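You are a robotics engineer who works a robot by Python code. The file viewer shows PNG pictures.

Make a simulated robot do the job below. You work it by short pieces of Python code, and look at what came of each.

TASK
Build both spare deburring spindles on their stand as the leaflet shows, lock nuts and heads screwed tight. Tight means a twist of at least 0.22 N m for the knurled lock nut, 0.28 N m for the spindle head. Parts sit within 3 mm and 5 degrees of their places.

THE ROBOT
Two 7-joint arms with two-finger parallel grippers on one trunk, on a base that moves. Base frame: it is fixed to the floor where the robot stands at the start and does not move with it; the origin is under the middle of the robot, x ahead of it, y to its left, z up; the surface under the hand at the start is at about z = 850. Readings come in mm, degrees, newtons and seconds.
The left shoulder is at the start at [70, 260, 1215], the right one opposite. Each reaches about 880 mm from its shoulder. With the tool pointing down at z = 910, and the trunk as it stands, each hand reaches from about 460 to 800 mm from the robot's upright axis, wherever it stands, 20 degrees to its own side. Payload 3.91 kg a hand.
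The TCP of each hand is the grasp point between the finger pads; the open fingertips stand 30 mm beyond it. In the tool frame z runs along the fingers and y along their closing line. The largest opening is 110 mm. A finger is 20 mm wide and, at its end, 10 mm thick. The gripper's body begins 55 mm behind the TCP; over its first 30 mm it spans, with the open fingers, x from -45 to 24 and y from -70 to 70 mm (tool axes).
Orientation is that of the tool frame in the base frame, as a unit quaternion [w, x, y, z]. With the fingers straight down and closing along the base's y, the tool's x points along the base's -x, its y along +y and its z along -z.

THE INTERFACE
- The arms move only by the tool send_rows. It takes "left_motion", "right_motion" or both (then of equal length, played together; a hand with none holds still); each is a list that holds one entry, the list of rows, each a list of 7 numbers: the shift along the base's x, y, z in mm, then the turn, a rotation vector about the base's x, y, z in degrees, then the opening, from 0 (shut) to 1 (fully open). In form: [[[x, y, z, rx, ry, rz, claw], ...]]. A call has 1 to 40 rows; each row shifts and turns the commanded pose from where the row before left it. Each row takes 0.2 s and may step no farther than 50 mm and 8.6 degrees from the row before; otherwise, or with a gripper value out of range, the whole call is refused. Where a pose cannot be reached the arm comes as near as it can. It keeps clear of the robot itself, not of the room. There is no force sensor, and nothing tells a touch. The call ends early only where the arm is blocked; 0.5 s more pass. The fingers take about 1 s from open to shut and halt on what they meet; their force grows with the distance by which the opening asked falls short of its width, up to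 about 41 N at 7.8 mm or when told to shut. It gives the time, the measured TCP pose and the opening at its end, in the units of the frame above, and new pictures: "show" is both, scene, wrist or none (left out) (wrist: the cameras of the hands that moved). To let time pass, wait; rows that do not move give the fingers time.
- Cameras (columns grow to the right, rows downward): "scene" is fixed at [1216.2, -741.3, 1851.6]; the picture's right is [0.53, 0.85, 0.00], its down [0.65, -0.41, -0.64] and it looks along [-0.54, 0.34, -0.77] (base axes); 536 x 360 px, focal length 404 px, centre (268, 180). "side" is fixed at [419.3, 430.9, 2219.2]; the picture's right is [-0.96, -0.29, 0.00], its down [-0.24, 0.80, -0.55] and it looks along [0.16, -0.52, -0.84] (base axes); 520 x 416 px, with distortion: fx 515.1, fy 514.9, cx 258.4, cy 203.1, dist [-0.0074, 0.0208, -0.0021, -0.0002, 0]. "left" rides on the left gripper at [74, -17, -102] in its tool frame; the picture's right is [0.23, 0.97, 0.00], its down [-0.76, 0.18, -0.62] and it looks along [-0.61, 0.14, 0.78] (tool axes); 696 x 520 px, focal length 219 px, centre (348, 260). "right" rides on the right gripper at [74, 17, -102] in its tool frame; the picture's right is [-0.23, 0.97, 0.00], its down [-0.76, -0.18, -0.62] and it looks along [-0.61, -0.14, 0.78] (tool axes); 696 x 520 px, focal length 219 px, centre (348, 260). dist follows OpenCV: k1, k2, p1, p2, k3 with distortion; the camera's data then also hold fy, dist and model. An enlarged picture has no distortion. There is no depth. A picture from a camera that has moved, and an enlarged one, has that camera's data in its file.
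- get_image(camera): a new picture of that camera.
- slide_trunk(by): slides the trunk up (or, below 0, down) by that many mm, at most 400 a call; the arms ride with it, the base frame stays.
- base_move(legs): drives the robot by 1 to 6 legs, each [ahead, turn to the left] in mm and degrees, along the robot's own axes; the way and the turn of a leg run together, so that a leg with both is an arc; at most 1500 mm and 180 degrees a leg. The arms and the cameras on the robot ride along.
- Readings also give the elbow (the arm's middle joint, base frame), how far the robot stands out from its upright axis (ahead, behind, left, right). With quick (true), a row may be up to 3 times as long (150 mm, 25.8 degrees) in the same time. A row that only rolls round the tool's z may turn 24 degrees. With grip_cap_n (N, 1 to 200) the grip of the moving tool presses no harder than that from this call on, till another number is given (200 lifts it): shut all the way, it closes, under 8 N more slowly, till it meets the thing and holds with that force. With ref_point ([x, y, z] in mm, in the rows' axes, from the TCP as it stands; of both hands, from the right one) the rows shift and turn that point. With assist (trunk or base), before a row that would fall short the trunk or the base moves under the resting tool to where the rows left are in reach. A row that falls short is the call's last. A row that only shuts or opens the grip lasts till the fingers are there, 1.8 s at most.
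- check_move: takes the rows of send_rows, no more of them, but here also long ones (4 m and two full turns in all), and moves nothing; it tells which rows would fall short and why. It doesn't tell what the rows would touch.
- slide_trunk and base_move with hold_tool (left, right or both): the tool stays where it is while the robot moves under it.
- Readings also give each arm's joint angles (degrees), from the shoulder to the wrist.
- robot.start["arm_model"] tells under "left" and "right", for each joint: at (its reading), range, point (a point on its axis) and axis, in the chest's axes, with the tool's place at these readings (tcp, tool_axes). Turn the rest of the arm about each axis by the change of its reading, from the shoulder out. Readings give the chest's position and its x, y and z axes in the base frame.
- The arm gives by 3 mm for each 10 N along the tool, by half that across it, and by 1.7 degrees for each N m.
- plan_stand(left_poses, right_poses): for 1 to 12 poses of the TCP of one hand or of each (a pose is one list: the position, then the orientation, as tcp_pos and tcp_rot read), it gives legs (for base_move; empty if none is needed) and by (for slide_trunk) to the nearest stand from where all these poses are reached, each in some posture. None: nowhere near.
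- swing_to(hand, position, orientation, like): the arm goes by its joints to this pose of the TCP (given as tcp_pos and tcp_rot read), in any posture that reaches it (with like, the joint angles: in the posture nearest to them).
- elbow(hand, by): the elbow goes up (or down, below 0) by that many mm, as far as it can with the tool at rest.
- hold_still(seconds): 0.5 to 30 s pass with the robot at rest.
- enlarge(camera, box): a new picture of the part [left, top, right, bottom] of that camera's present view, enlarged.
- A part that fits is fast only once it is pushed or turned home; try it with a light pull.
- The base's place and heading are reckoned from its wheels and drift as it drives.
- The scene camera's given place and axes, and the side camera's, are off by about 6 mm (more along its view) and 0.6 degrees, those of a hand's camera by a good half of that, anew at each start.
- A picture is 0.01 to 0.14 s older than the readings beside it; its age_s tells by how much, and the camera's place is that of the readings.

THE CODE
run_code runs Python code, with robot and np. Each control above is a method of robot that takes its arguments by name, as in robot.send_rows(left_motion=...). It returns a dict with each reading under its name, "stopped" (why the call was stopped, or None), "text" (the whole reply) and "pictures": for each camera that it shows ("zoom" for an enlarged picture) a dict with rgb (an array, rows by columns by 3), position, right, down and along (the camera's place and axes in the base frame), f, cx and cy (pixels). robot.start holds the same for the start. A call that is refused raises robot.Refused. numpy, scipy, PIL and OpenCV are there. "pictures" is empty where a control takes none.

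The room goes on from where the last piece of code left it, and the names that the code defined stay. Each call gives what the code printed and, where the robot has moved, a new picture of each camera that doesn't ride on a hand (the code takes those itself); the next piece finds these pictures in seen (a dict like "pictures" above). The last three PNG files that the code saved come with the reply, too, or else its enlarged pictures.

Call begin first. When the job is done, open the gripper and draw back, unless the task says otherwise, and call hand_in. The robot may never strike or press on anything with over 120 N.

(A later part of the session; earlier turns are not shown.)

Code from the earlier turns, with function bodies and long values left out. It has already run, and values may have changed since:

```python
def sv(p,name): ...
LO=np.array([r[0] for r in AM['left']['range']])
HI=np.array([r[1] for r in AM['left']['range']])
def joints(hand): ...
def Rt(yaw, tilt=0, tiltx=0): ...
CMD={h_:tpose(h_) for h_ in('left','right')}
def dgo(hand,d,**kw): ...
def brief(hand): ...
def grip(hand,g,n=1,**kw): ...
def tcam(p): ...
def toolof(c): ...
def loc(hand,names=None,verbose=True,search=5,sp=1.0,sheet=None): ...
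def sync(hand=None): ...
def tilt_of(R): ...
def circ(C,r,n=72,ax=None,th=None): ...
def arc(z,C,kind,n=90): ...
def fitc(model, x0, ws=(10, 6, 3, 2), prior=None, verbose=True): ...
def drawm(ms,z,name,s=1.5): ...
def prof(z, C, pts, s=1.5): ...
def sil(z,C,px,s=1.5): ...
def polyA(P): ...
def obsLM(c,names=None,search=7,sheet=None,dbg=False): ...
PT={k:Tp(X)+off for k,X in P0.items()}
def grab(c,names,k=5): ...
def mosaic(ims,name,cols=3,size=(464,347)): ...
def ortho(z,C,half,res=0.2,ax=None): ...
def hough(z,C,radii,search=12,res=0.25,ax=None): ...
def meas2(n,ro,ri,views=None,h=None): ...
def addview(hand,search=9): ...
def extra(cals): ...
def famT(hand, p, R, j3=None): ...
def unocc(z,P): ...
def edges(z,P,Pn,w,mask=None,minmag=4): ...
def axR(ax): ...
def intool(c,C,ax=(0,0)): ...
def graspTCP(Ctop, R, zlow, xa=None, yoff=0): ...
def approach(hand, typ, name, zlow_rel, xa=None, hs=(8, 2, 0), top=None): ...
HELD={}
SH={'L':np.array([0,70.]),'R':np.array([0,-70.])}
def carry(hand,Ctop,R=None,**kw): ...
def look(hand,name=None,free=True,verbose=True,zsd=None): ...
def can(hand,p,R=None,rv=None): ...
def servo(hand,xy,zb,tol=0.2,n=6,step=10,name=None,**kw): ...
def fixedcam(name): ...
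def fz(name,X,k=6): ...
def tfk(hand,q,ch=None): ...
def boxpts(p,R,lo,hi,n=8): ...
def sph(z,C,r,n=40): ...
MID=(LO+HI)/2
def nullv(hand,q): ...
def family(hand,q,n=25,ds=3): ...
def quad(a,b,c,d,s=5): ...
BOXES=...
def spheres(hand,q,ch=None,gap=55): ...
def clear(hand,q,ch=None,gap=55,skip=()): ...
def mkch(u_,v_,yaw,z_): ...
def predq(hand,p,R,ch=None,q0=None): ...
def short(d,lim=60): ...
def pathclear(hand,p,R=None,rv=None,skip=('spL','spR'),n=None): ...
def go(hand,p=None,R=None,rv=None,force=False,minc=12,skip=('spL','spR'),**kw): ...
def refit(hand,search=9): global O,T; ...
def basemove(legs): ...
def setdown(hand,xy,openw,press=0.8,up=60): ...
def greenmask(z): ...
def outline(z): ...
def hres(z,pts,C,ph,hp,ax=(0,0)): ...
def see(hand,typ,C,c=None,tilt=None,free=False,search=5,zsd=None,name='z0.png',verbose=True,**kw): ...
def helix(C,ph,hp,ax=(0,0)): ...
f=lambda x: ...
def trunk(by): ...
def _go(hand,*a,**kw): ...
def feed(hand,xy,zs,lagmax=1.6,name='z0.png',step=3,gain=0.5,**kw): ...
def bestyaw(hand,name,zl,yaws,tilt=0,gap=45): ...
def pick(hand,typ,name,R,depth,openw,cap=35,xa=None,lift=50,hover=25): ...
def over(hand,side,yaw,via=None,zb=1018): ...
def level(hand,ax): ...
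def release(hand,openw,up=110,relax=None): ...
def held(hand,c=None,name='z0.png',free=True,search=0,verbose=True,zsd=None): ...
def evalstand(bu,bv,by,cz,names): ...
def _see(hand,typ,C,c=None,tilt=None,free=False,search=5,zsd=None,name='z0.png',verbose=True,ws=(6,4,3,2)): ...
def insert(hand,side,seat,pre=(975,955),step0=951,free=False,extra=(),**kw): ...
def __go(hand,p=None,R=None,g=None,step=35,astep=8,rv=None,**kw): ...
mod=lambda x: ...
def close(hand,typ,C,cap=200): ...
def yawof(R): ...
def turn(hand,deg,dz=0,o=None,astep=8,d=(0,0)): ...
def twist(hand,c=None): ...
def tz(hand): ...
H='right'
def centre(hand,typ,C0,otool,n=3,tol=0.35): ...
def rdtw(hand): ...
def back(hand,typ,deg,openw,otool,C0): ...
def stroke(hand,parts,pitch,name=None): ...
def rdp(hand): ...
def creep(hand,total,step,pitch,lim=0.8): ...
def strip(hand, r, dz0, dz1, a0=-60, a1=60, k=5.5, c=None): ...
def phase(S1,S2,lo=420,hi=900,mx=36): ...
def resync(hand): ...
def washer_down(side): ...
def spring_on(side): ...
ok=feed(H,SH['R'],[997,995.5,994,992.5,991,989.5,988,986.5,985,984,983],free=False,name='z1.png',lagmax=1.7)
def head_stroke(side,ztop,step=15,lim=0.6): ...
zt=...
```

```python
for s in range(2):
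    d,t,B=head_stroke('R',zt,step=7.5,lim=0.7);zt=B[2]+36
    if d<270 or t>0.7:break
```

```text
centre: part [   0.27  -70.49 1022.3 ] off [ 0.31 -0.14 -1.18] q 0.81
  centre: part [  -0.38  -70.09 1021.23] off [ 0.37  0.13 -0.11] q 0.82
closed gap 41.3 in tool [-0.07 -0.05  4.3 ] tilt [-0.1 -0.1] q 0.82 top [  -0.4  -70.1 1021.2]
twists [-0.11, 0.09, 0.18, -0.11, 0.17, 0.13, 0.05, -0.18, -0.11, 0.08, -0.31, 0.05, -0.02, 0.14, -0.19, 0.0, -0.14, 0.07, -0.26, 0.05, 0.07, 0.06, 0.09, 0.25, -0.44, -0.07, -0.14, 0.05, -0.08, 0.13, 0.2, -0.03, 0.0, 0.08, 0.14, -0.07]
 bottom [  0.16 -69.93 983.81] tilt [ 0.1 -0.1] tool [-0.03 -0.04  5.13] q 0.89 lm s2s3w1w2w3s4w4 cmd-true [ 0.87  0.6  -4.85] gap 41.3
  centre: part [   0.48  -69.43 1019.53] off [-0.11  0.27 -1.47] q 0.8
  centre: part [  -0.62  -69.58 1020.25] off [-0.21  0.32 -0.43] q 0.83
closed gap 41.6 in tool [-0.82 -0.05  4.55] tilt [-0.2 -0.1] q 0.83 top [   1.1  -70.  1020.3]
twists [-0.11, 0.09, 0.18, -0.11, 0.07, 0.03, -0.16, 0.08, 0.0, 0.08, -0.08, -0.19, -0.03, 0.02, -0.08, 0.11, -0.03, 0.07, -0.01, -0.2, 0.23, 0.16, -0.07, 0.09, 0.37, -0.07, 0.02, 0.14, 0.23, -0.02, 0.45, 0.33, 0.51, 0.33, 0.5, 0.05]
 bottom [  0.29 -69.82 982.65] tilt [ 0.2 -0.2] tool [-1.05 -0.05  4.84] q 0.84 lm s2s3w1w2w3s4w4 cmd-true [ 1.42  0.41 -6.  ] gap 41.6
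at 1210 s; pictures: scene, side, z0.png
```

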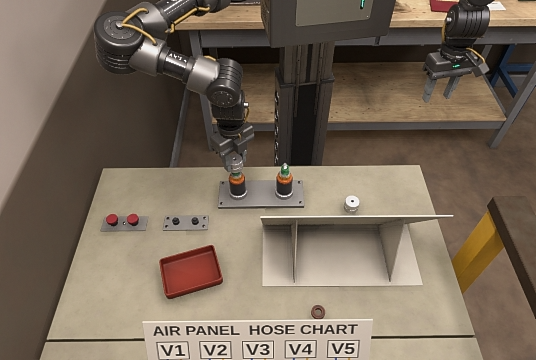

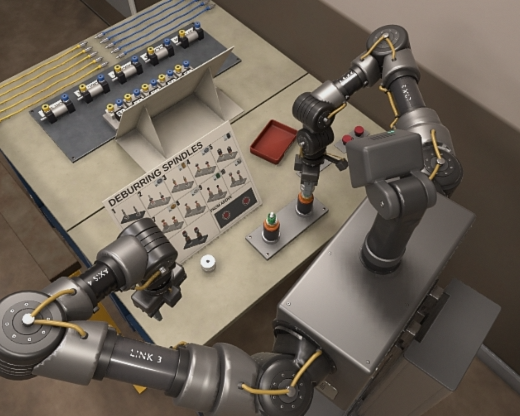

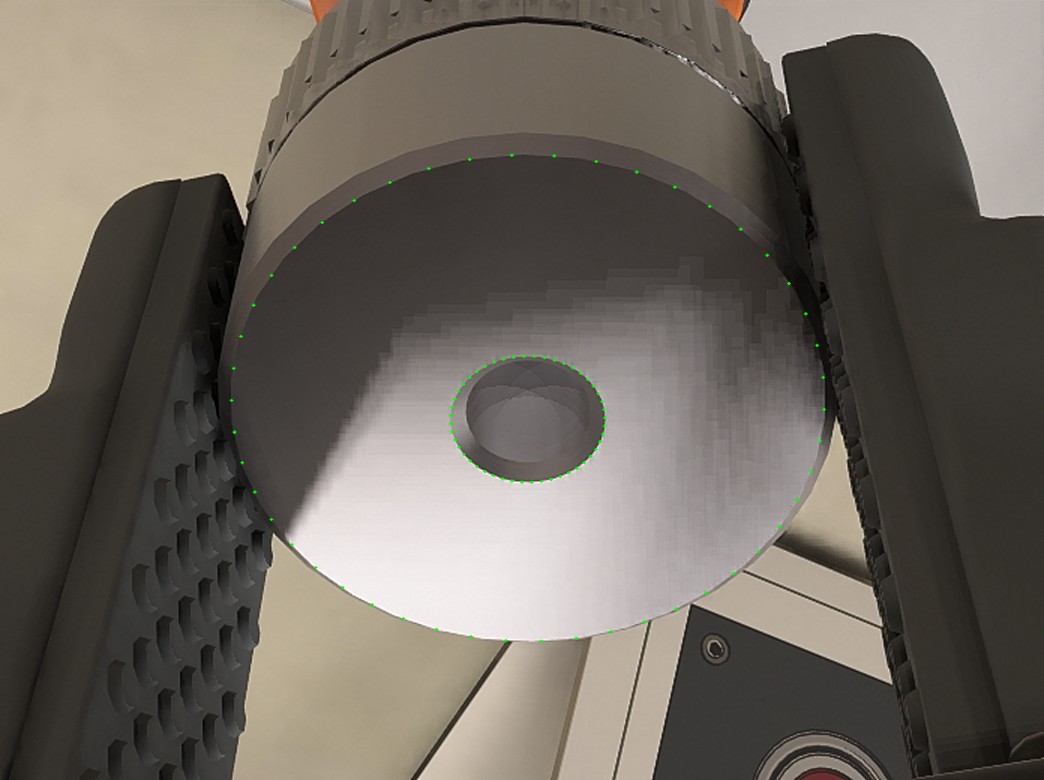

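```python
back(H,'h',170,58,[0,0,4.0],np.array([0,-70,1018.7]));print('twist after grip',rdtw(H))
d,t=creep(H,150,4,1.5,lim=1.05);B,ax=look(H,free=False,name='z0.png')
S=[strip(H,21.3,-18,-34)]
for i in range(3):
    turn(H,-2);t=rdtw(H);S.append(strip(H,21.3,-18,-34));ph=phase(S[-2],S[-1],300,760);print(t,ph)
    if t>1.5 or (i>0 and ph[0]<-1.7):break
sv(np.vstack(S),'z1.png')
```

```text
centre: part [   0.72  -69.43 1018.43] off [-1.21 -0.53 -1.13] q 0.81
  centre: part [  -0.03  -68.61 1018.01] off [-0.26  0.57  0.07] q 0.83
closed gap 42.3 in tool [-0.14 -0.05  3.82] tilt [ 0. -0.] q 0.84 top [   0.6  -69.2 1018.7]
twist after grip 0.07
twist 1.73 after 64 None
twists [0.86, 0.5, 0.69, 0.65, 0.7, 0.72, 0.36, 0.8, 0.56, 0.79, 0.62, 0.87, 1.03, 0.52, 0.82, 1.73]
 bottom [ -0.03 -69.95 982.81] tilt [-0.  -0.1] tool [-0.18  0.01  4.42] q 0.88 lm s1s2s3 cmd-true [ 1.15  0.27 -7.13] gap 41.8
1.98 (-1.625, np.float64(0.91))
at 1227 s; pictures: scene, side, z0.png, z1.png
```

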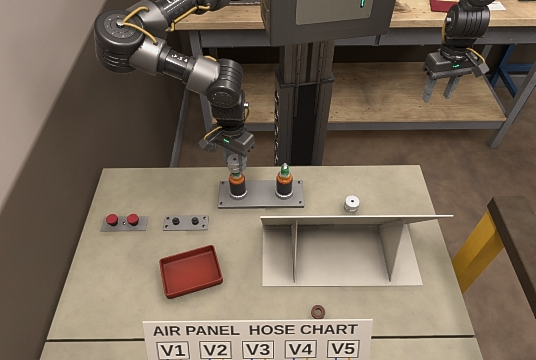

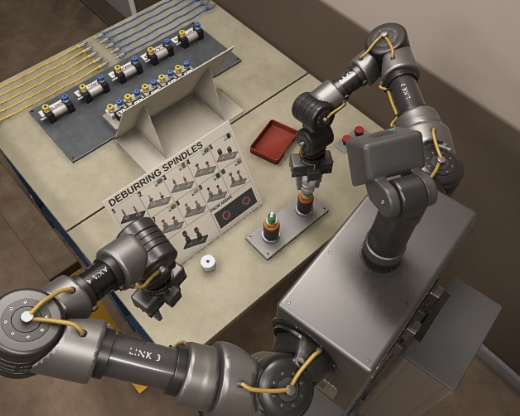

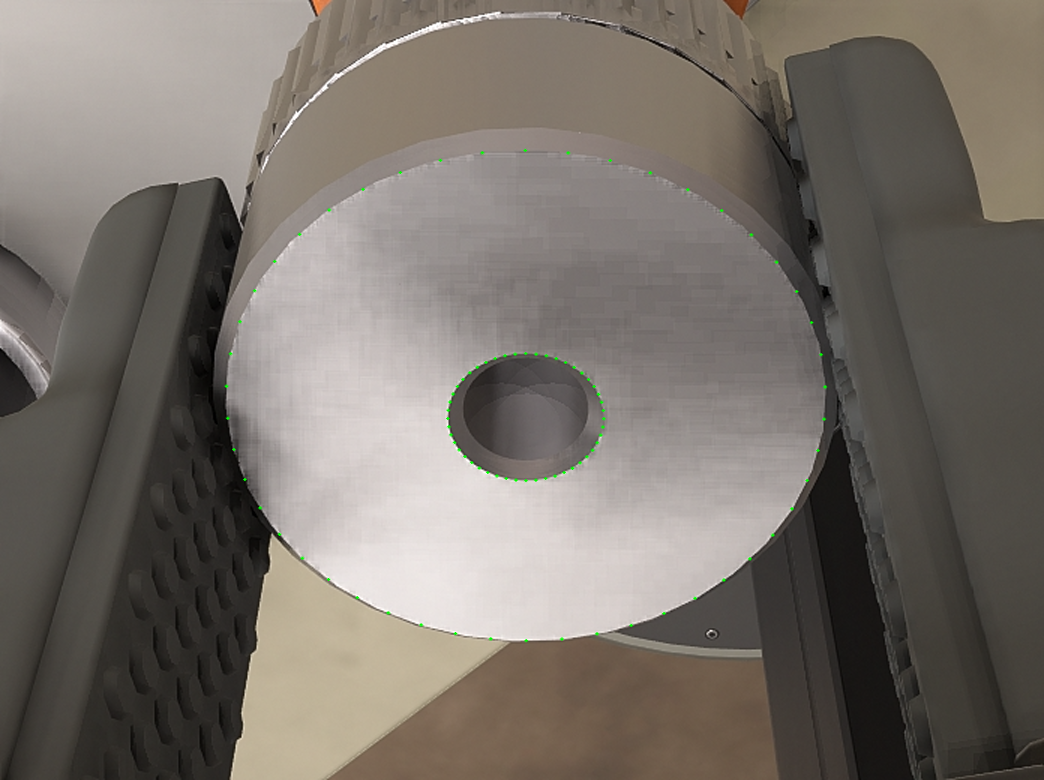

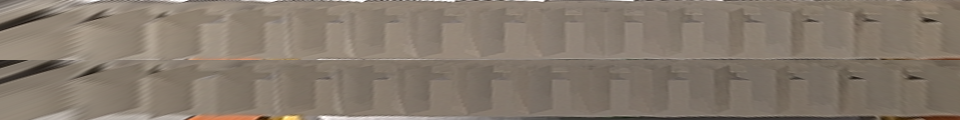

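```python
grip(H,62/110);HELD.pop(H);print('free twist',rdtw(H));dgo(H,[0,0,30],step=10)
turn(H,-yawof(CMD[H][1]),o=np.zeros(3));c=loc(H)
C,ax,c=see(H,'h',np.array([0,-70,1018.7]),c=c,name='z2.png',free=True);print('head R',C,ax);HR=C.copy()
dgo(H,[0,0,30],step=20);resync(H);brief(H)
go(H,[20,100,1080],Rt(0),step=25);go(H,[51,269.6,1040],Rt(0),step=25);brief(H)
pick(H,'h','h1',Rt(0),26,62,cap=200,lift=40)
```

```text
free twist 0.08
loc ['s1', 's2', 's3', 'w1', 'w3'] shift [ 0.63 -1.05  0.59] [-0.02  0.05 -0.09] res 0.02
fit [   0.16  -70.06 1018.81    0.05    0.08] inl 0.87 med 0.14
head R [   0.16  -70.06 1018.81] [0.05 0.08]
Traceback (most recent call last):
  File "code128", line 4, in <module>
    dgo(H,[0,0,30],step=20);resync(H);brief(H)
    ~~~^^^^^^^^^^^^^^^^^^^^
  File "code14", line 32, in dgo
    def dgo(hand,d,**kw): return go(hand,CMD[hand][0]+np.array(d,float),**kw)
                                 ~~^^^^^^^^^^^^^^^^^^^^^^^^^^^^^^^^^^^^^^^^^^
  File "code48", line 23, in go
    w=pathclear(hand,pp,R,rv,skip)
  File "code48", line 11, in pathclear
    F=family(hand,q,5,4);qb=F[(np.abs((F-MID)/HR)**3).sum(1).argmin()]
                                      ~~~~~~~^~~
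ValueError: operands could not be broadcast together with shapes (10,7) (3,)
at 1231 s; pictures: scene, side, z2.png
```

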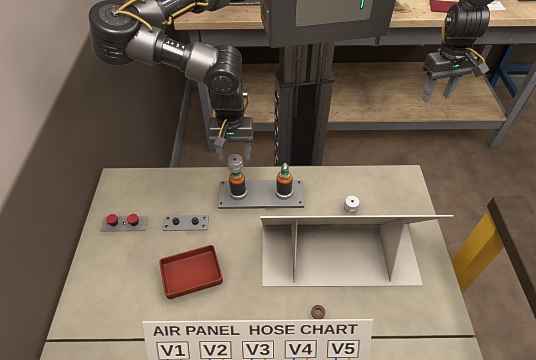

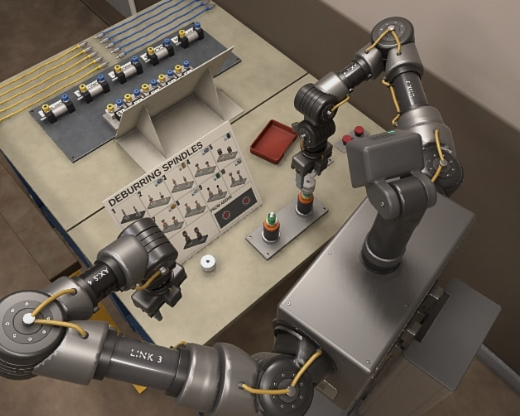

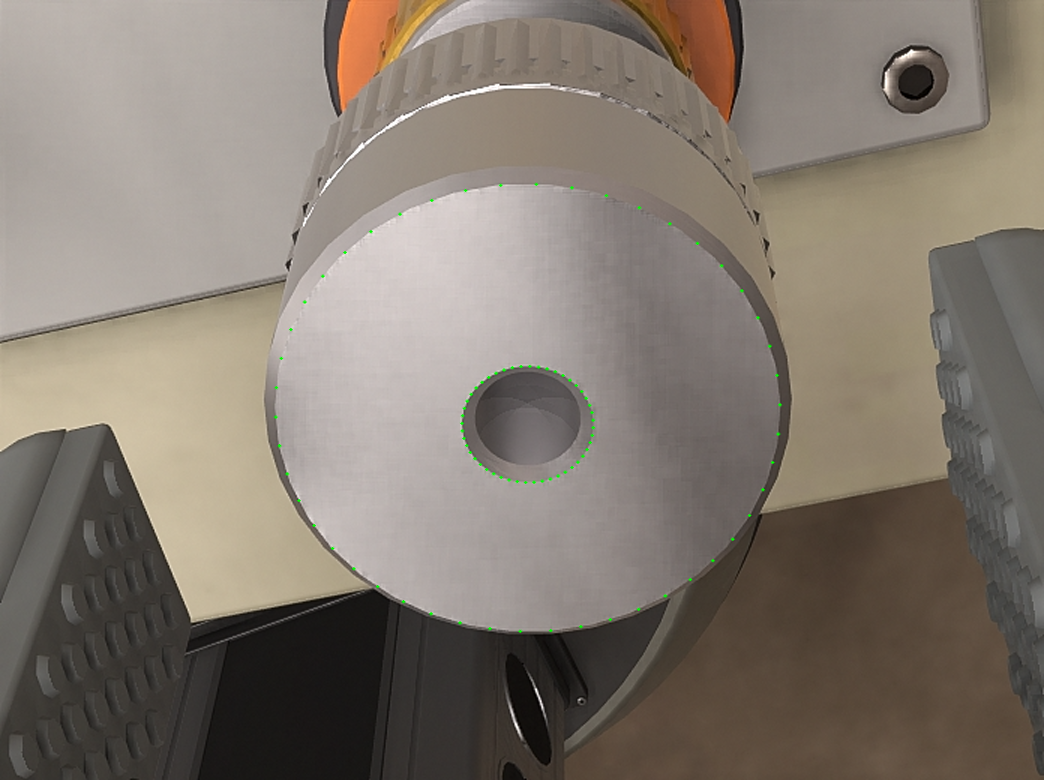

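```python
import types,dis
headR=HR.copy()
used={}
for n_,f_ in list(globals().items()):
    if isinstance(f_,types.FunctionType) and f_.__globals__ is globals():
        def walk(co):
            for ins in dis.get_instructions(co):
                if ins.opname=='LOAD_GLOBAL':yield ins.argval
            for k_ in co.co_consts:
                if isinstance(k_,types.CodeType):yield from walk(k_)
        for g_ in walk(f_.__code__):
            if g_ in globals() and not callable(globals()[g_]) and not isinstance(globals()[g_],types.ModuleType):used.setdefault(g_,set()).add(n_)
print({k_:sorted(v_)[:4] for k_,v_ in used.items()})
print(MID);am=robot.start['arm_model']['right'];print(am if len(str(am))<2500 else str(am)[:2500])
```

```text
{'robot': ['basemove', 'cam', 'can', 'fixedcam'], 'U': ['status', 'uv'], 'V': ['status', 'uv'], 'ZM': ['fk'], 'LO': ['evalstand', 'fam', 'family', 'ik'], 'HI': ['evalstand', 'fam', 'family', 'ik'], 'rng': ['fam'], 'ST': ['__go', '_go', '_see', '_see0'], 'GRIP': ['can', 'pathclear', 'pick', 'rel'], 'T': ['Tp', 'Wp', '__go', 'basemove'], 'O': ['Tp', 'Wp', 'refit'], 'RO': ['Rt'], 'CMD': ['__go', 'addview', 'brief', 'can'], 'CAL': ['addview', 'bundle', 'bundle2', 'cam'], 'LM': ['bundle', 'obsLM', 'pnp', 'setLM'], 'ARLO': ['obsLM'], 'ARHI': ['obsLM'], 'sheet': ['addview'], 'VIEWS': ['addview', 'bundle', 'bundle2', 'nomcam'], 'MOD': ['bundle2', 'setLM'], 'STAND': ['bundle2', 'setLM'], 'NOM': ['nomcam', 'toolcam'], 'z': ['mod'], 'PT': ['approach', 'bestyaw', 'grab', 'meas2'], 'ZV': ['grab', 'meas2'], 'FO': ['extra'], 'OCC': ['unocc'], 'HP': ['see'], 'HELD': ['_go', 'back', 'carry', 'close'], 'SPEC': ['_go', '_see', '_see0', 'look'], 'FIX': ['fz'], 'TREES': ['clear'], 'BOXES': ['clear'], 'MID': ['pathclear', 'predq'], 'HR': ['pathclear', 'predq'],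 'ZT': ['setdown'], 'SH': ['head_stroke', 'insert', 'over', 'spring_on'], 'H': ['head_stroke', 'spring_on', 'washer_down']}
[52. 62.  0. 73.  0.  0.  0.]
{'at': [0.47, 128.63, 5.61, 113.86, -77.32, 37.27, 119.91], 'range': [[-66.0, 170.0], [-23.0, 147.0], [-147.0, 147.0], [2.0, 144.0], [-84.0, 84.0], [-115.0, 115.0], [-172.0, 172.0]], 'point': [[69.9, -187.5, 0.1], [69.9, -259.8, 0.1], [69.3, -348.5, 71.0], [98.7, -553.5, 239.1], [322.6, -488.6, 217.2], [346.0, -529.3, 155.5], [346.0, -529.3, 100.5]], 'axis': [[0.0, -1.0, 0.0003], [-1.0, 0.0, -0.0084], [-0.0052, -0.781, 0.6245], [-0.1043, 0.6215, 0.7764], [0.3975, -0.6896, 0.6054], [0.8666, 0.4991, -0.0005], [-0.0005, -0.0001, -1.0]], 'slides': [False, False, False, False, False, False, False], 'tcp': [345.9, -529.3, -34.5], 'tool_axes': [[-1.0, -0.0006, 0.0005], [-0.0006, 1.0, -0.0001], [-0.0005, -0.0001, -1.0]]}
at 1231 s; pictures: none, as the robot has not moved
```

```python
HR=(np.array(HI)-np.array(LO))/2;print(HR,BOXES)
dgo(H,[0,0,30],step=20);resync(H);brief(H)
go(H,[20,100,1080],Rt(0),step=25);go(H,[51,269.6,1040],Rt(0),step=25);brief(H)
pick(H,'h','h1',Rt(0),26,62,cap=200,lift=40)
```

```text
[118.  85. 147.  71.  84. 115. 172.] {'rail': ([184, 551, 1030], [1500, 640, 1087]), 'post': ([195, 556, 0], [275, 630, 1040]), 'wall': ([-2000, -900, 0], [2000, -532, 3000]), 'spL': ([-24, 46, 851], [24, 94, 1030]), 'spR': ([-24, -94, 851], [24, -46, 1030])}
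resync [ 0.99  1.22 -7.38]
right cmd [   0.2  -71.  1083.5] err [-0.1   0.73 -0.82] [ 0.14 -0.08 -0.15] gap 62.2 q [ 105.   52. -116.  135.  -73.   -3.    0.] elb [ -25. -295. 1416.] chest z 1363.3
right cmd [  51.   269.6 1040. ] err [ 1.12 -0.07 -0.13] [ 0.14 -0.08 -0.15] gap 62.2 q [  95.   -2. -110.   88.  -70.    6.   11.] elb [  47.   47. 1385.] chest z 1360.2
seen [ 52.2 270.7 887.2] 0.93
 h 29 off [ 0.36 -0.83 -0.55] part [ 52.45 270.67 886.35] q 0.92
 h 4 off [-0.72  1.14 -0.3 ] part [ 51.03 270.08 886.37] q 0.92
 h 0 off [ 0.34 -1.21  0.15] part [ 52.73 270.08 886.35] q 0.91
closed gap 41.4 in tool [-0.7  -0.04  3.77] tilt [0.1 0. ] q 0.89 top [ 51.7 269.9 887.3]
held top [ 50.97 268.39 926.82] tilt [0.03 0.08] in tool [-0.69 -0.04  3.76] slip [ 0.01 -0.   -0.01] q 0.92 gap 41.4
right cmd [ 51.4 268.9 931.5] err [-0.53  0.02 -2.4 ] [ 0.    0.   -0.15] gap 41.4 q [  84.   -5. -118.   78.  -62.   -1.    4.] elb [  36.   58. 1308.] chest z 1360.6
at 1244 s; pictures: scene, side, z1.png, z0.png
```

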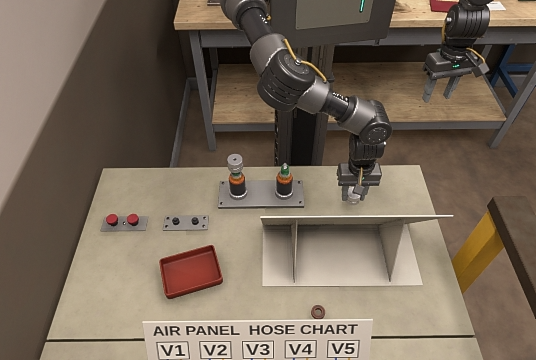

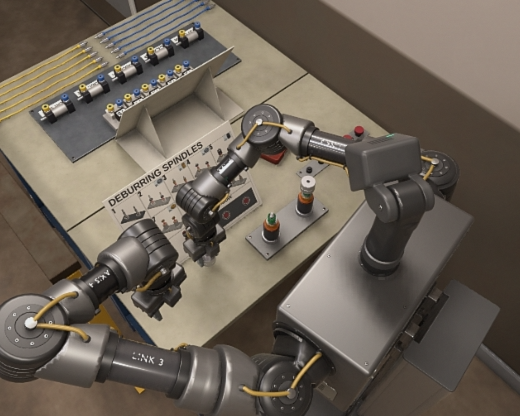

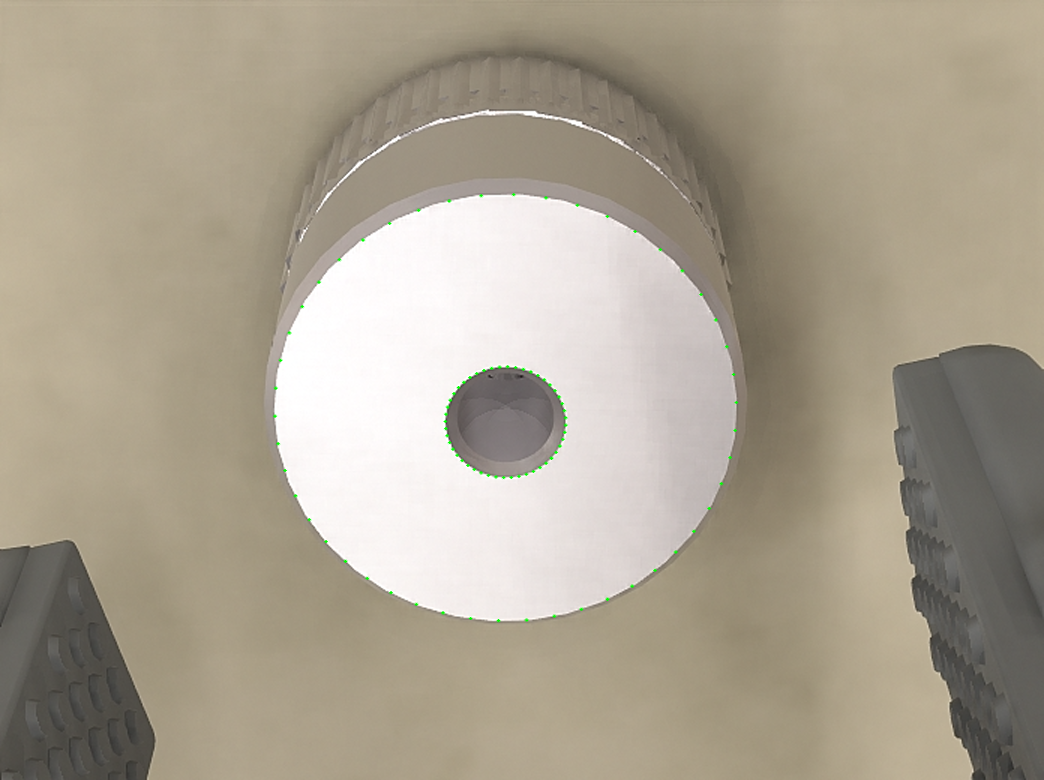

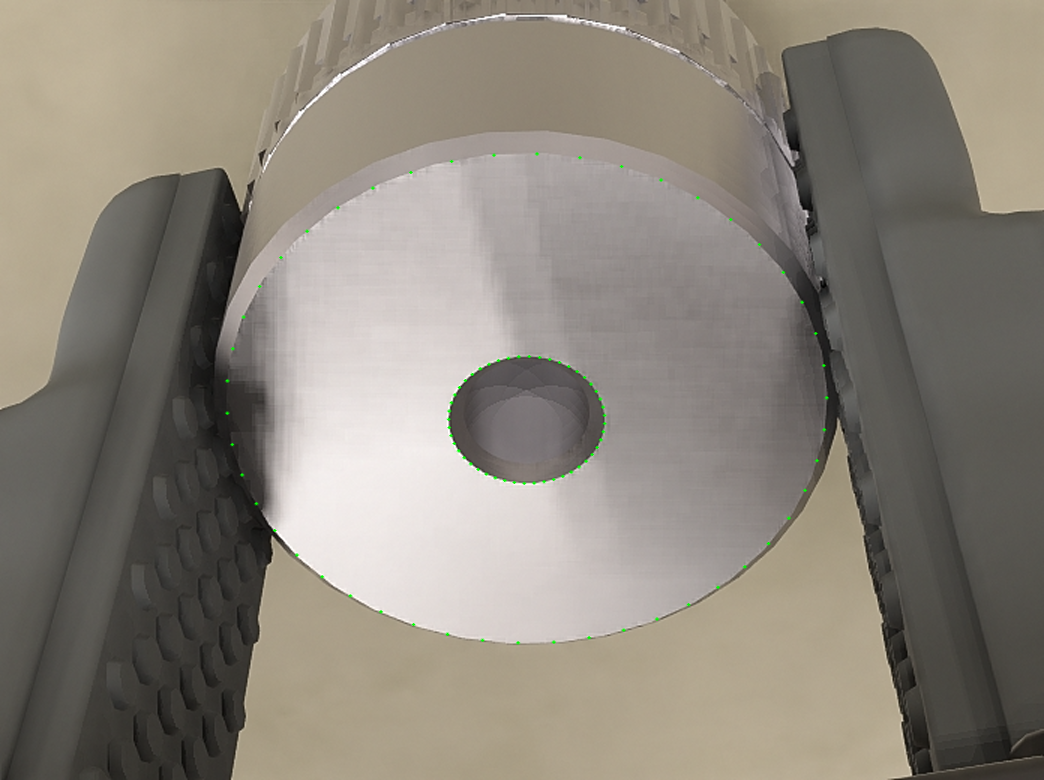

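```python
over(H,'L',0,zb=1020)
B,ax=servo(H,SH['L'],1003,n=3,name=None)
B,ax=servo(H,SH['L'],998.5,n=6,tol=0.2,name=None)
ok=feed(H,SH['L'],[997,995.5,994,992.5,991,989.5,988,987,986.3],free=False,name='z0.png',lagmax=1.7);print(ok)
B,ax=look(H,free=False,verbose=False)
if not ok and B[2]<989.6:
    B=stroke(H,[45,45,45],1.5,name='z1.png');print(joints(H))
    dgo(H,[0,0,feed.lag+1.8],step=3);B,ax=look(H,free=False);dgo(H,[0,0,-2.0],step=3);B,ax=look(H,free=False)
```

```text
right cmd [   0.7   70.  1059.8] err [ 0.32  1.44 -0.79] [ 0.14 -0.08 -0.15] gap 41.4 q [ 101.   26. -115.  127.  -68.   -4.   18.] elb [  46. -142. 1415.] chest z 1363.3
 bottom [   0.01   70.52 1003.48] tilt [-0.   0.3] tool [-0.73 -0.05  3.81] q 0.86 lm s1s2s4 cmd-true [-0.37 -0.44  0.18] gap 41.4
 bottom [   0.2    70.63 1003.3 ] tilt [-0.   0.2] tool [-0.73 -0.05  3.8 ] q 0.88 lm s1s2s4 cmd-true [-0.52 -0.85  0.14] gap 41.4
 bottom [   0.09   70.71 1003.29] tilt [-0.1  0.2] tool [-0.73 -0.05  3.81] q 0.87 lm s1s2s4 cmd-true [-0.54 -1.3  -0.01] gap 41.4
 bottom [ -0.07  69.35 998.43] tilt [0.  0.1] tool [-0.72 -0.05  3.79] q 0.85 lm s1s2s4 cmd-true [-0.38 -0.29  0.05] gap 41.4
 bottom [ -0.44  69.55 998.49] tilt [-0.   0.1] tool [-0.73 -0.05  3.8 ] q 0.91 lm s1s2s4 cmd-true [ 0.01 -0.16  0.02] gap 41.4
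 bottom [ -0.34  69.49 998.45] tilt [0.  0.1] tool [-0.73 -0.05  3.79] q 0.88 lm s1s2s4 cmd-true [0.17 0.16 0.08] gap 41.4
 bottom [ -0.03  70.38 998.1 ] tilt [-0.   0.2] tool [-0.74 -0.05  3.82] q 0.89 lm s1s2s4 cmd-true [-0.   -0.45  0.42] gap 41.4
 bottom [ -0.05  70.66 998.1 ] tilt [-0.   0.2] tool [-0.74 -0.05  3.81] q 0.83 lm s1s2s4 cmd-true [ 0.04 -0.96  0.63] gap 41.4
 bottom [  0.54  69.73 998.69] tilt [-0.1  0.2] tool [-0.72 -0.05  3.78] q 0.88 lm s1s2s4 cmd-true [-0.54 -0.43  0.27] gap 41.4
 bottom [ -0.03  70.36 996.82] tilt [-0.   0.1] tool [-0.74 -0.05  3.8 ] q 0.87 lm s1s2s4 cmd-true [-0.17 -0.89  0.45] gap 41.4
 bottom [  0.42  69.43 995.49] tilt [-0.1  0.2] tool [-0.74 -0.05  3.79] q 0.82 lm s1s2s4 cmd-true [-0.69 -0.17  0.29] gap 41.4
 bottom [  0.01  69.89 993.6 ] tilt [-0.   0.2] tool [-0.76 -0.06  3.83] q 0.84 lm s1s2s4 cmd-true [-0.48 -0.32  0.64] gap 41.4
 bottom [  0.14  69.76 992.01] tilt [-0.1  0.2] tool [-0.74 -0.05  3.79] q 0.84 lm s1s2s4 cmd-true [-0.61 -0.18  0.77] gap 41.4
 bottom [  0.05  70.   990.66] tilt [-0.   0.2] tool [-0.74 -0.05  3.8 ] q 0.88 lm s1s2s4 cmd-true [-0.58 -0.24  0.6 ] gap 41.4
 bottom [ -0.16  70.1  988.91] tilt [0.  0.1] tool [-0.7  -0.06  3.9 ] q 0.89 lm s1s2s4 cmd-true [-0.29 -0.32  0.76] gap 41.4
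 bottom [ -0.2   70.24 988.78] tilt [-0.   0.1] tool [-0.72 -0.06  3.93] q 0.88 lm s1s2s4 cmd-true [-0.18 -0.52 -0.64] gap 41.4
 bottom [ -0.19  70.23 988.81] tilt [-0.   0.1] tool [-0.71 -0.06  3.92] q 0.85 lm s1s2s4 cmd-true [-0.09 -0.62 -1.66] gap 41.4
LAG 1.81 tilt [-0.   0.1]
False
  yaw -45 bottom [ -0.12  70.86 988.08] intool [-0.75 -0.07  3.99] cmd-true [-0.21 -1.2  -1.19] twist 0.12 rd 0.14 lm s1
  yaw -90 bottom [ -0.27  70.73 987.24] intool [-0.72 -0.07  3.95] cmd-true [ 0.08 -1.04 -0.49] twist -0.05 rd -0.04 lm s4
  yaw -135 bottom [  0.11  69.75 988.35] intool [-0.71 -0.08  3.92] cmd-true [-0.31 -0.06 -1.77] twist -0.28 rd -0.24 lm s4
[  95.2   26.5 -113.3  125.4  -70.1   -8.1  151.4]
 bottom [  0.21  69.8  988.47] tilt [ 0.1 -0.1] tool [-0.71 -0.07  3.91] q 0.86 lm s4 cmd-true [-0.42 -0.12  1.72] gap 41.4
 bottom [  0.2   69.84 988.4 ] tilt [ 0.1 -0.1] tool [-0.72 -0.08  3.92] q 0.84 lm s4 cmd-true [-0.39 -0.16 -0.21] gap 41.4
at 1263 s; pictures: scene, side, z0.png, z1.png
```

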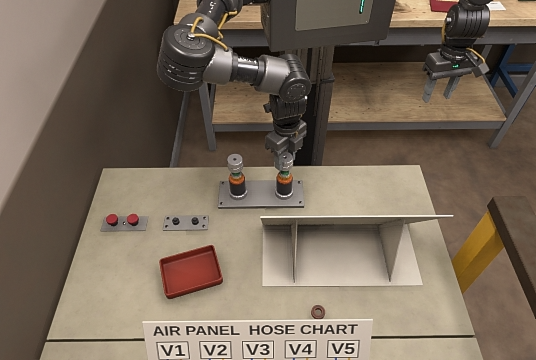

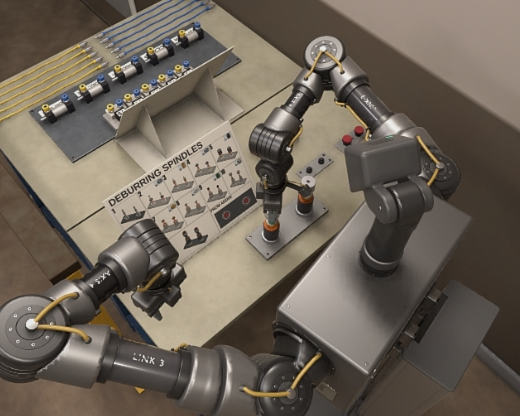

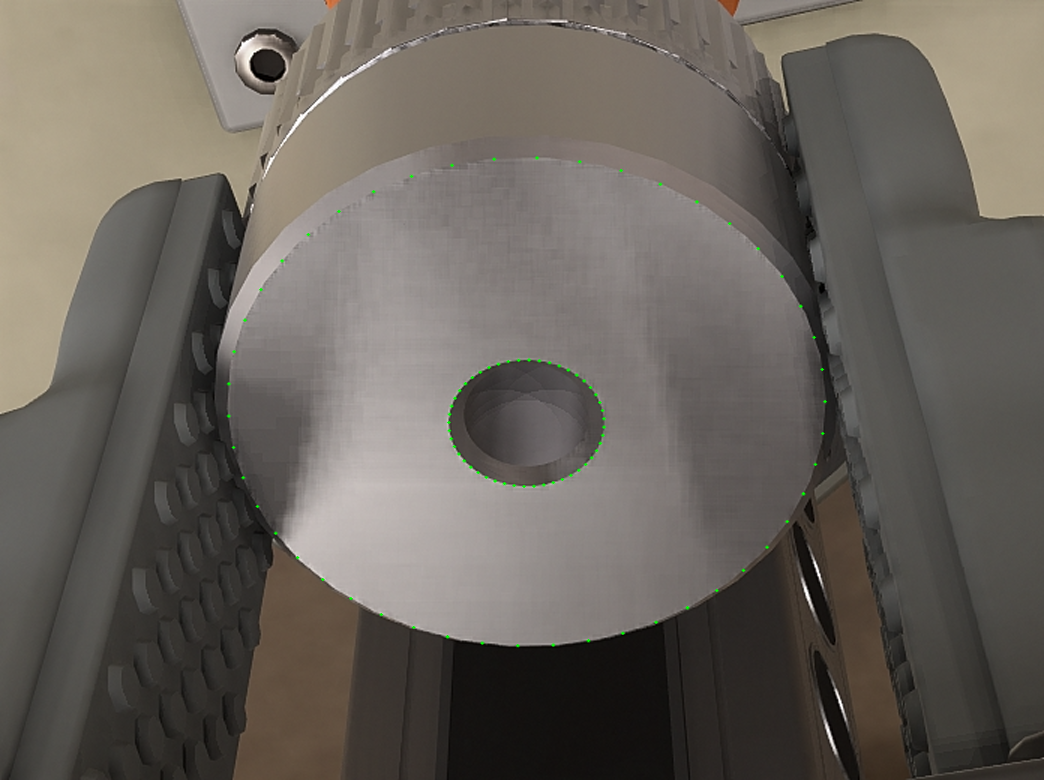

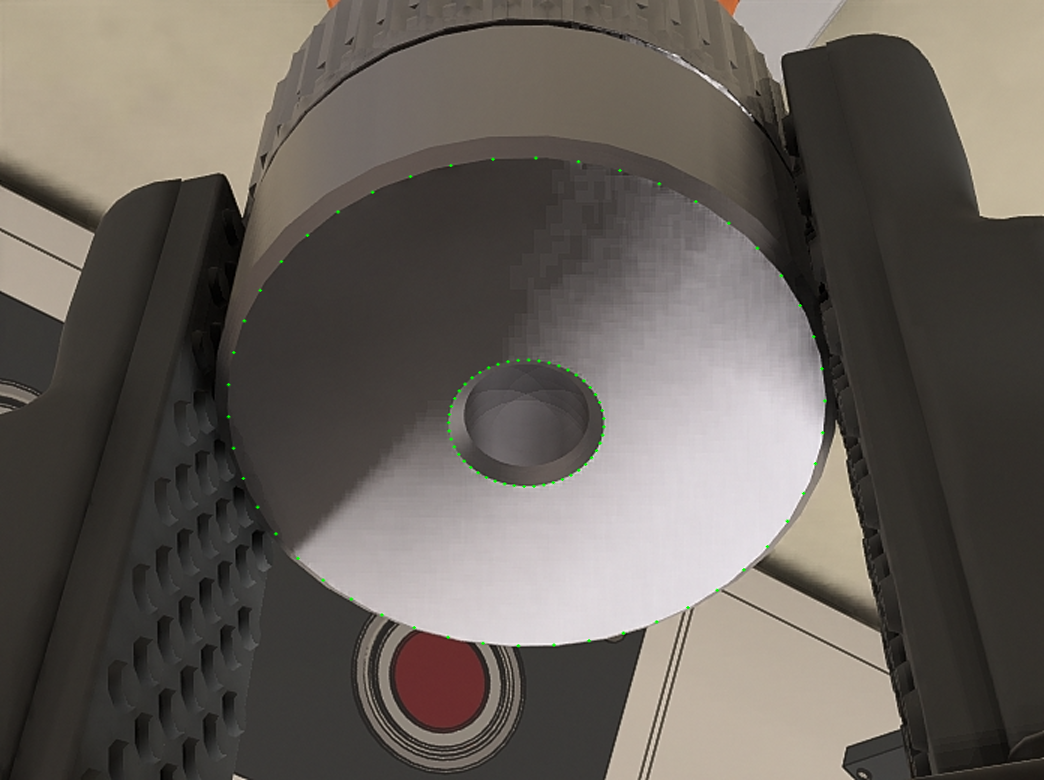

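```python
zt=1024.3
for s in range(5):
    d,t,B=head_stroke('L',zt,step=30 if s<4 else 10,lim=0.7);zt-=1.125
    if d<270 or t>0.7:break
```

```text
centre: part [   2.35   71.57 1024.28] off [ 1.27 -0.15  0.67] q 0.84
  centre: part [   1.11   71.25 1023.25] off [ 0.19 -0.18 -0.15] q 0.83
closed gap 41.3 in tool [-0.05 -0.05  4.39] tilt [-0.1 -0. ] q 0.83 top [   1.2   71.3 1023.2]
twists [-0.25, -0.03, 0.0, -0.12, -0.13, -0.02, -0.18, -0.18, 0.0]
 bottom [ -0.05  70.36 986.01] tilt [ 0.  -0.1] tool [-0.02 -0.03  4.34] q 0.84 lm s4 cmd-true [ 0.62 -0.41  1.31] gap 41.3
  centre: part [   0.36   71.15 1022.36] off [-0.3  -0.52 -1.48] q 0.8
  centre: part [   1.57   70.22 1023.48] off [-0.54 -0.41 -0.36] q 0.83
closed gap 41.3 in tool [ 0.11 -0.09  4.55] tilt [-0.2 -0. ] q 0.83 top [   1.9   70.8 1023.1]
twists [-0.09, -0.18, -0.24, -0.12, -0.23, -0.18, -0.09, -0.18, -0.13]
 bottom [  0.11  70.18 985.74] tilt [-0.  -0.2] tool [ 0.13 -0.07  4.55] q 0.84 lm s4 cmd-true [ 0.07 -0.73 -1.24] gap 41.3
  centre: part [   0.56   70.73 1022.07] off [-0.01 -0.2  -0.62] q 0.81
  centre: part [   0.58   70.69 1021.94] off [-0.12 -0.22 -0.54] q 0.81
closed gap 41.5 in tool [-0.02 -0.12  4.69] tilt [-0.2 -0.1] q 0.82 top [   0.6   70.6 1022. ]
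twists [-0.25, -0.28, -0.35, -0.23, -0.23, -0.02, -0.34, -0.54, -0.24]
 bottom [  0.12  70.68 983.73] tilt [ 0.3 -0. ] tool [-0.14 -0.04  4.88] q 0.77 lm s4 cmd-true [ 0.08 -1.13 -1.11] gap 41.5
  centre: part [   0.76   71.08 1021.05] off [-0.53 -0.1  -1.59] q 0.85
  centre: part [   0.71   70.12 1021.14] off [ 0.54  0.78 -0.35] q 0.81
closed gap 41.5 in tool [ 0.16 -0.05  4.52] tilt [-0.1  0. ] q 0.81 top [   0.2   70.1 1020.2]
twists [-0.5, -0.18, -0.13, -0.12, -0.38, -0.44, -0.5, -0.13, -0.13]
 bottom [  0.25  70.39 982.69] tilt [ 0.1 -0.3] tool [ 0.03 -0.08  4.75] q 0.81 lm s4 cmd-true [-0.52 -0.81 -2.65] gap 41.5
  centre: part [   0.12   69.74 1019.4 ] off [ 0.48  0.39 -2.06] q 0.88
  centre: part [   1.07   69.83 1019.62] off [0.19 0.02 1.26] q 0.82
closed gap 41.3 in tool [ 0.03 -0.07  3.4 ] tilt [-0.1 -0. ] q 0.83 top [   1.    69.7 1019.5]
twists [-0.34, -0.39, -0.34, -0.01, -0.22, -0.18, -0.47, -0.25, -0.24, -0.12, 0.02, -0.35, -0.39, -0.29, -0.28, -0.17, -0.26, -0.02, 0.14, 0.09, 0.16, 0.24, 0.03, -0.03, -0.11, 0.08, 0.11]
 bottom [ -0.14  70.15 982.25] tilt [-0.1  0. ] tool [ 0.15 -0.03  3.88] q 0.85 lm s4 cmd-true [ 0.02 -0.34 -4.53] gap 41.6
at 1374 s; pictures: scene, side, z0.png
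```

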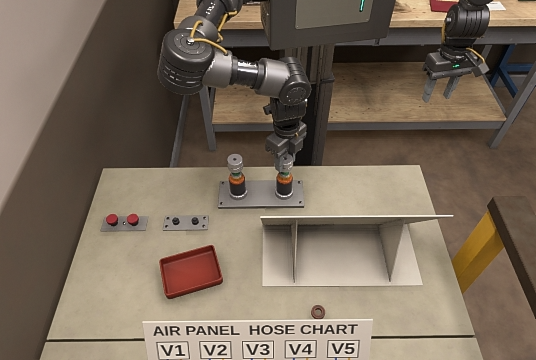

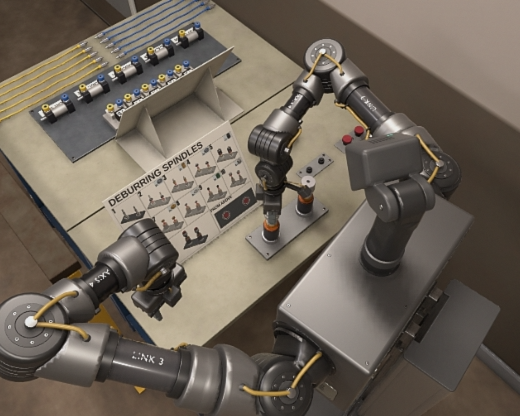

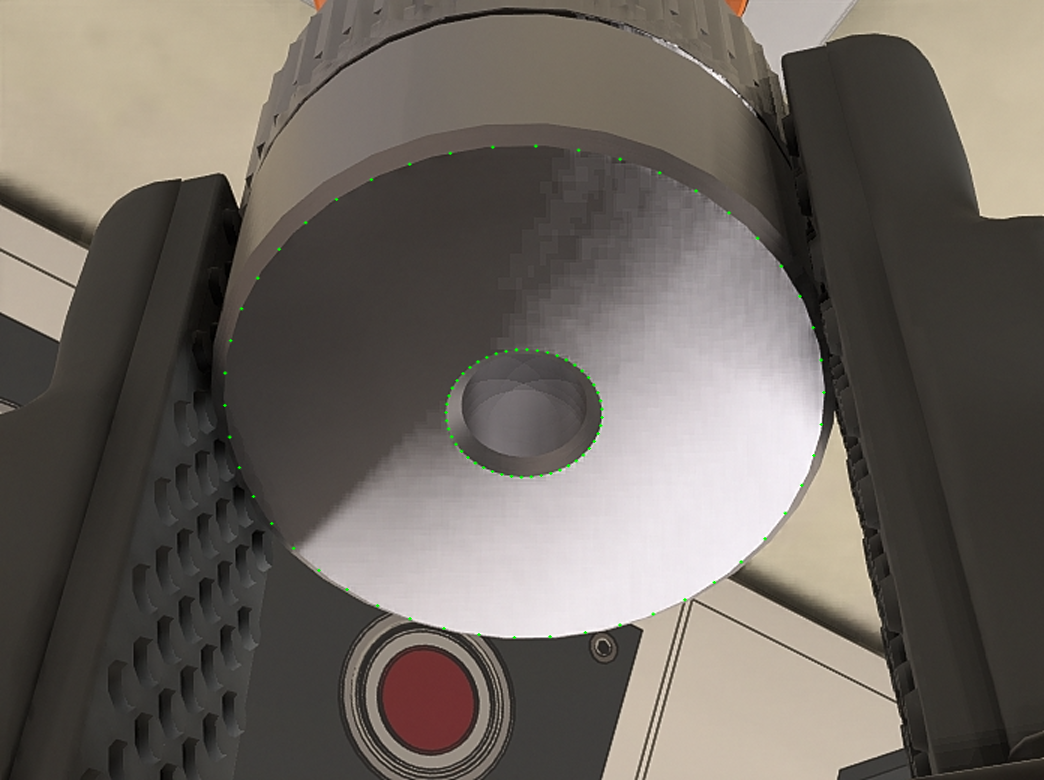

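```python
back(H,'h',170,58,[0,0,4.0],np.array([0,70,1018.7]));print('twist after grip',rdtw(H))
d,t=creep(H,150,3,1.5,lim=1.0);B,ax=look(H,free=False,name='z0.png')
S=[strip(H,21.3,-18,-34)]
if t<1.3:
  for i in range(3):
    turn(H,-1.5);t=rdtw(H);S.append(strip(H,21.3,-18,-34));ph=phase(S[-2],S[-1],300,760);print(t,ph)
    if t>1.3:break
sv(np.vstack(S),'z1.png')
```

```text
centre: part [  -0.15   71.21 1019.53] off [-0.16  0.09 -0.19] q 0.76
closed gap 42.4 in tool [-0.48 -0.05  4.41] tilt [0. 0.] q 0.72 top [   0.1   70.1 1019.2]
twist after grip -0.0
twist 1.26 after 54 None
twists [0.59, 0.5, 0.4, 0.41, 0.65, 0.54, 0.3, 0.62, 0.72, 0.66, 0.58, 0.74, 0.74, 0.84, 0.94, 0.75, 0.98, 1.26]
 bottom [ -0.29  70.58 981.85] tilt [-0.  0.] tool [-0.03 -0.01  4.43] q 0.9 lm s1 cmd-true [ 0.07 -1.26 -4.9 ] gap 42.3
0.81 (-2.0, np.float64(0.96))
0.67 (-1.25, np.float64(0.96))
0.89 (-1.625, np.float64(0.98))
at 1392 s; pictures: scene, side, z0.png, z1.png
```

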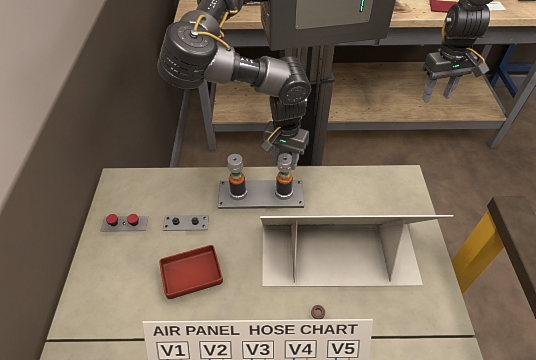

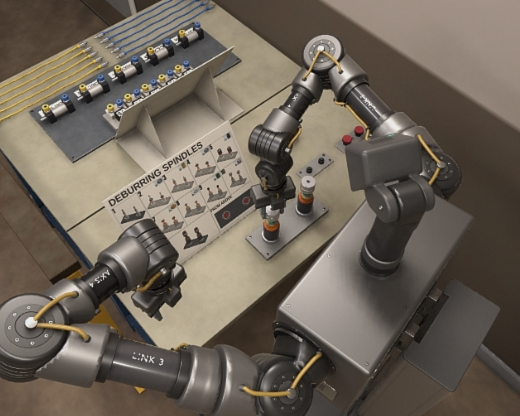

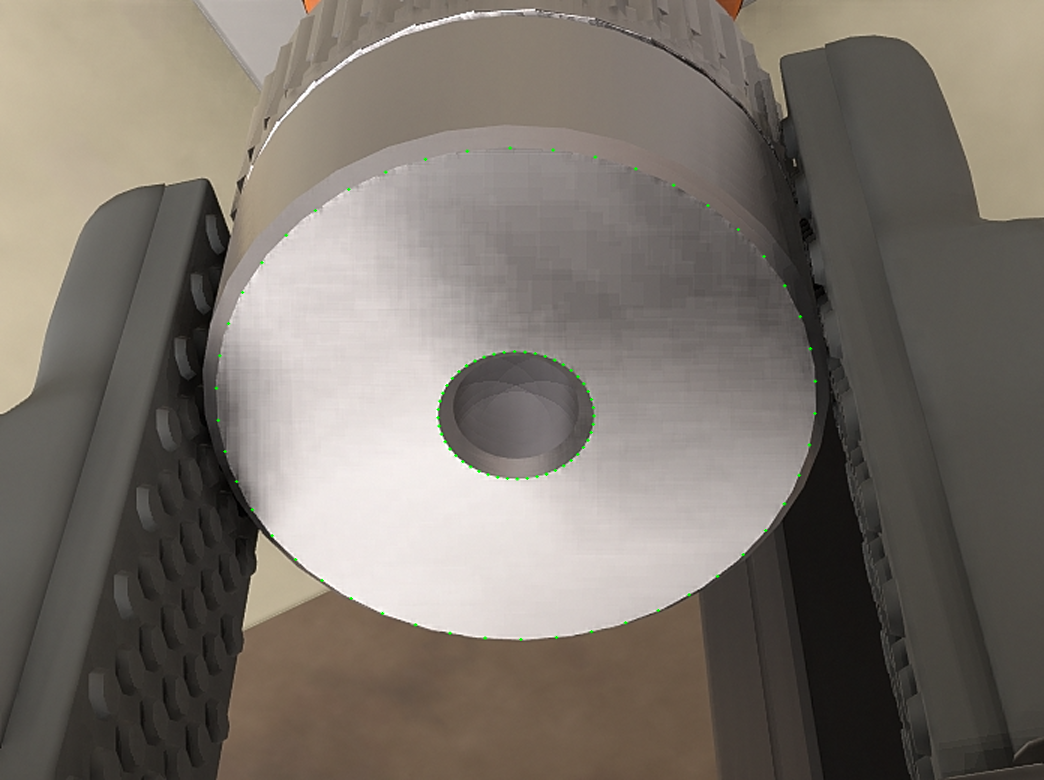

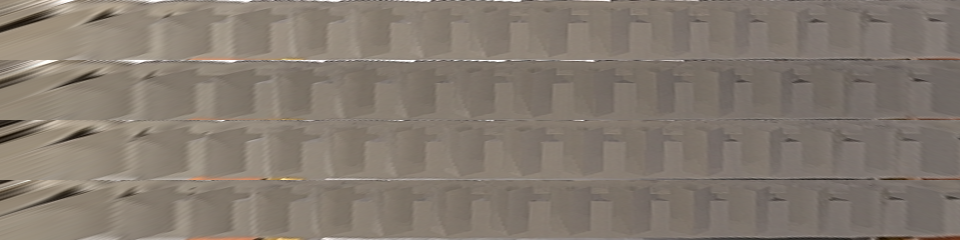

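```python
grip(H,62/110);HELD.pop(H);print('free twist',rdtw(H));dgo(H,[0,0,30],step=10)
turn(H,-yawof(CMD[H][1]),o=np.zeros(3));c=loc(H)
C,ax,c=see(H,'h',np.array([0,70,1018.7]),c=c,name='z2.png',free=True);print('head L',C,ax);headL=C.copy()
dgo(H,[0,0,35],step=20);resync(H);brief(H)
go(H,[70,-160,1085],Rt(0),step=25);brief(H)
print(PT['pad1'],PT['pad2'])
for nm in('pad2','pad1'):
    print(nm);bestyaw(H,nm,870,[0,30,60,90,120,-30,-60],gap=55)
```

```text
free twist -0.39
loc ['s1', 's2'] shift [ 0.08 -0.22  0.27] [ 0.    0.03 -0.02] res 0.0
fit [  -0.     70.12 1018.7     0.04    0.03] inl 0.93 med 0.14
head L [  -0.     70.12 1018.7 ] [0.04 0.03]
resync [ 0.04 -0.85 -5.69]
right cmd [  -0.2   70.2 1088.1] err [0.18 1.05 0.1 ] [ 0.06 -0.22 -0.26] gap 62.3 q [ 104.   27. -113.  129.  -70.   -1.   20.] elb [  43. -144. 1436.] chest z 1362.8
right cmd [  70. -160. 1085.] err [-0.82 -0.16  0.57] [ 0.14 -0.08 -0.26] gap 62.3 q [ 110.   61. -122.  115.  -73.    3.  -28.] elb [ -69. -338. 1416.] chest z 1359.8
[  99.97 -429.1   880.  ] [  98.9  -368.98  880.  ]
pad2
0 (array([ 64.,  67., -94.,  66., -60.,   2., -81.]), {})
30 (array([  66.,   67.,  -98.,   66.,  -59.,    3., -110.]), {})
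60 (array([  67.,   67.,  -99.,   66.,  -58.,    4., -139.]), {})
90 (array([  72.,   66., -109.,   67.,  -55.,    6., -166.]), {})
120 (array([ 56.,  67., -80.,  64., -65.,  -2., 155.]), {})
-30 (array([ 62.,  67., -90.,  65., -62.,   1., -52.]), {})
-60 (array([ 60.,  67., -87.,  65., -63.,  -0., -23.]), {'wall': (58, 'cam')})
pad1
0 (array([  66.,   65., -100.,   50.,  -58.,   12.,  -91.]), {'wall': (25, 'body')})
30 (array([  69.,   65., -107.,   52.,  -56.,   14., -118.]), {'wall': (31, 'body')})
60 (array([  72.,   65., -113.,   53.,  -53.,   16., -145.]), {'wall': (49, 'body')})
90 (array([  77.,   64., -125.,   55.,  -47.,   19., -170.]), {'wall': (50, 'j6')})
120 (array([ 58.,  65., -83.,  47., -65.,   5., 142.]), {'wall': (49, 'body')})
-30 (array([ 64.,  65., -96.,  50., -60.,  10., -62.]), {'wall': (22, 'cam')})
-60 (array([ 62.,  65., -93.,  49., -61.,   9., -34.]), {'wall': (-2, 'cam')})
at 1398 s; pictures: scene, side, z2.png
```

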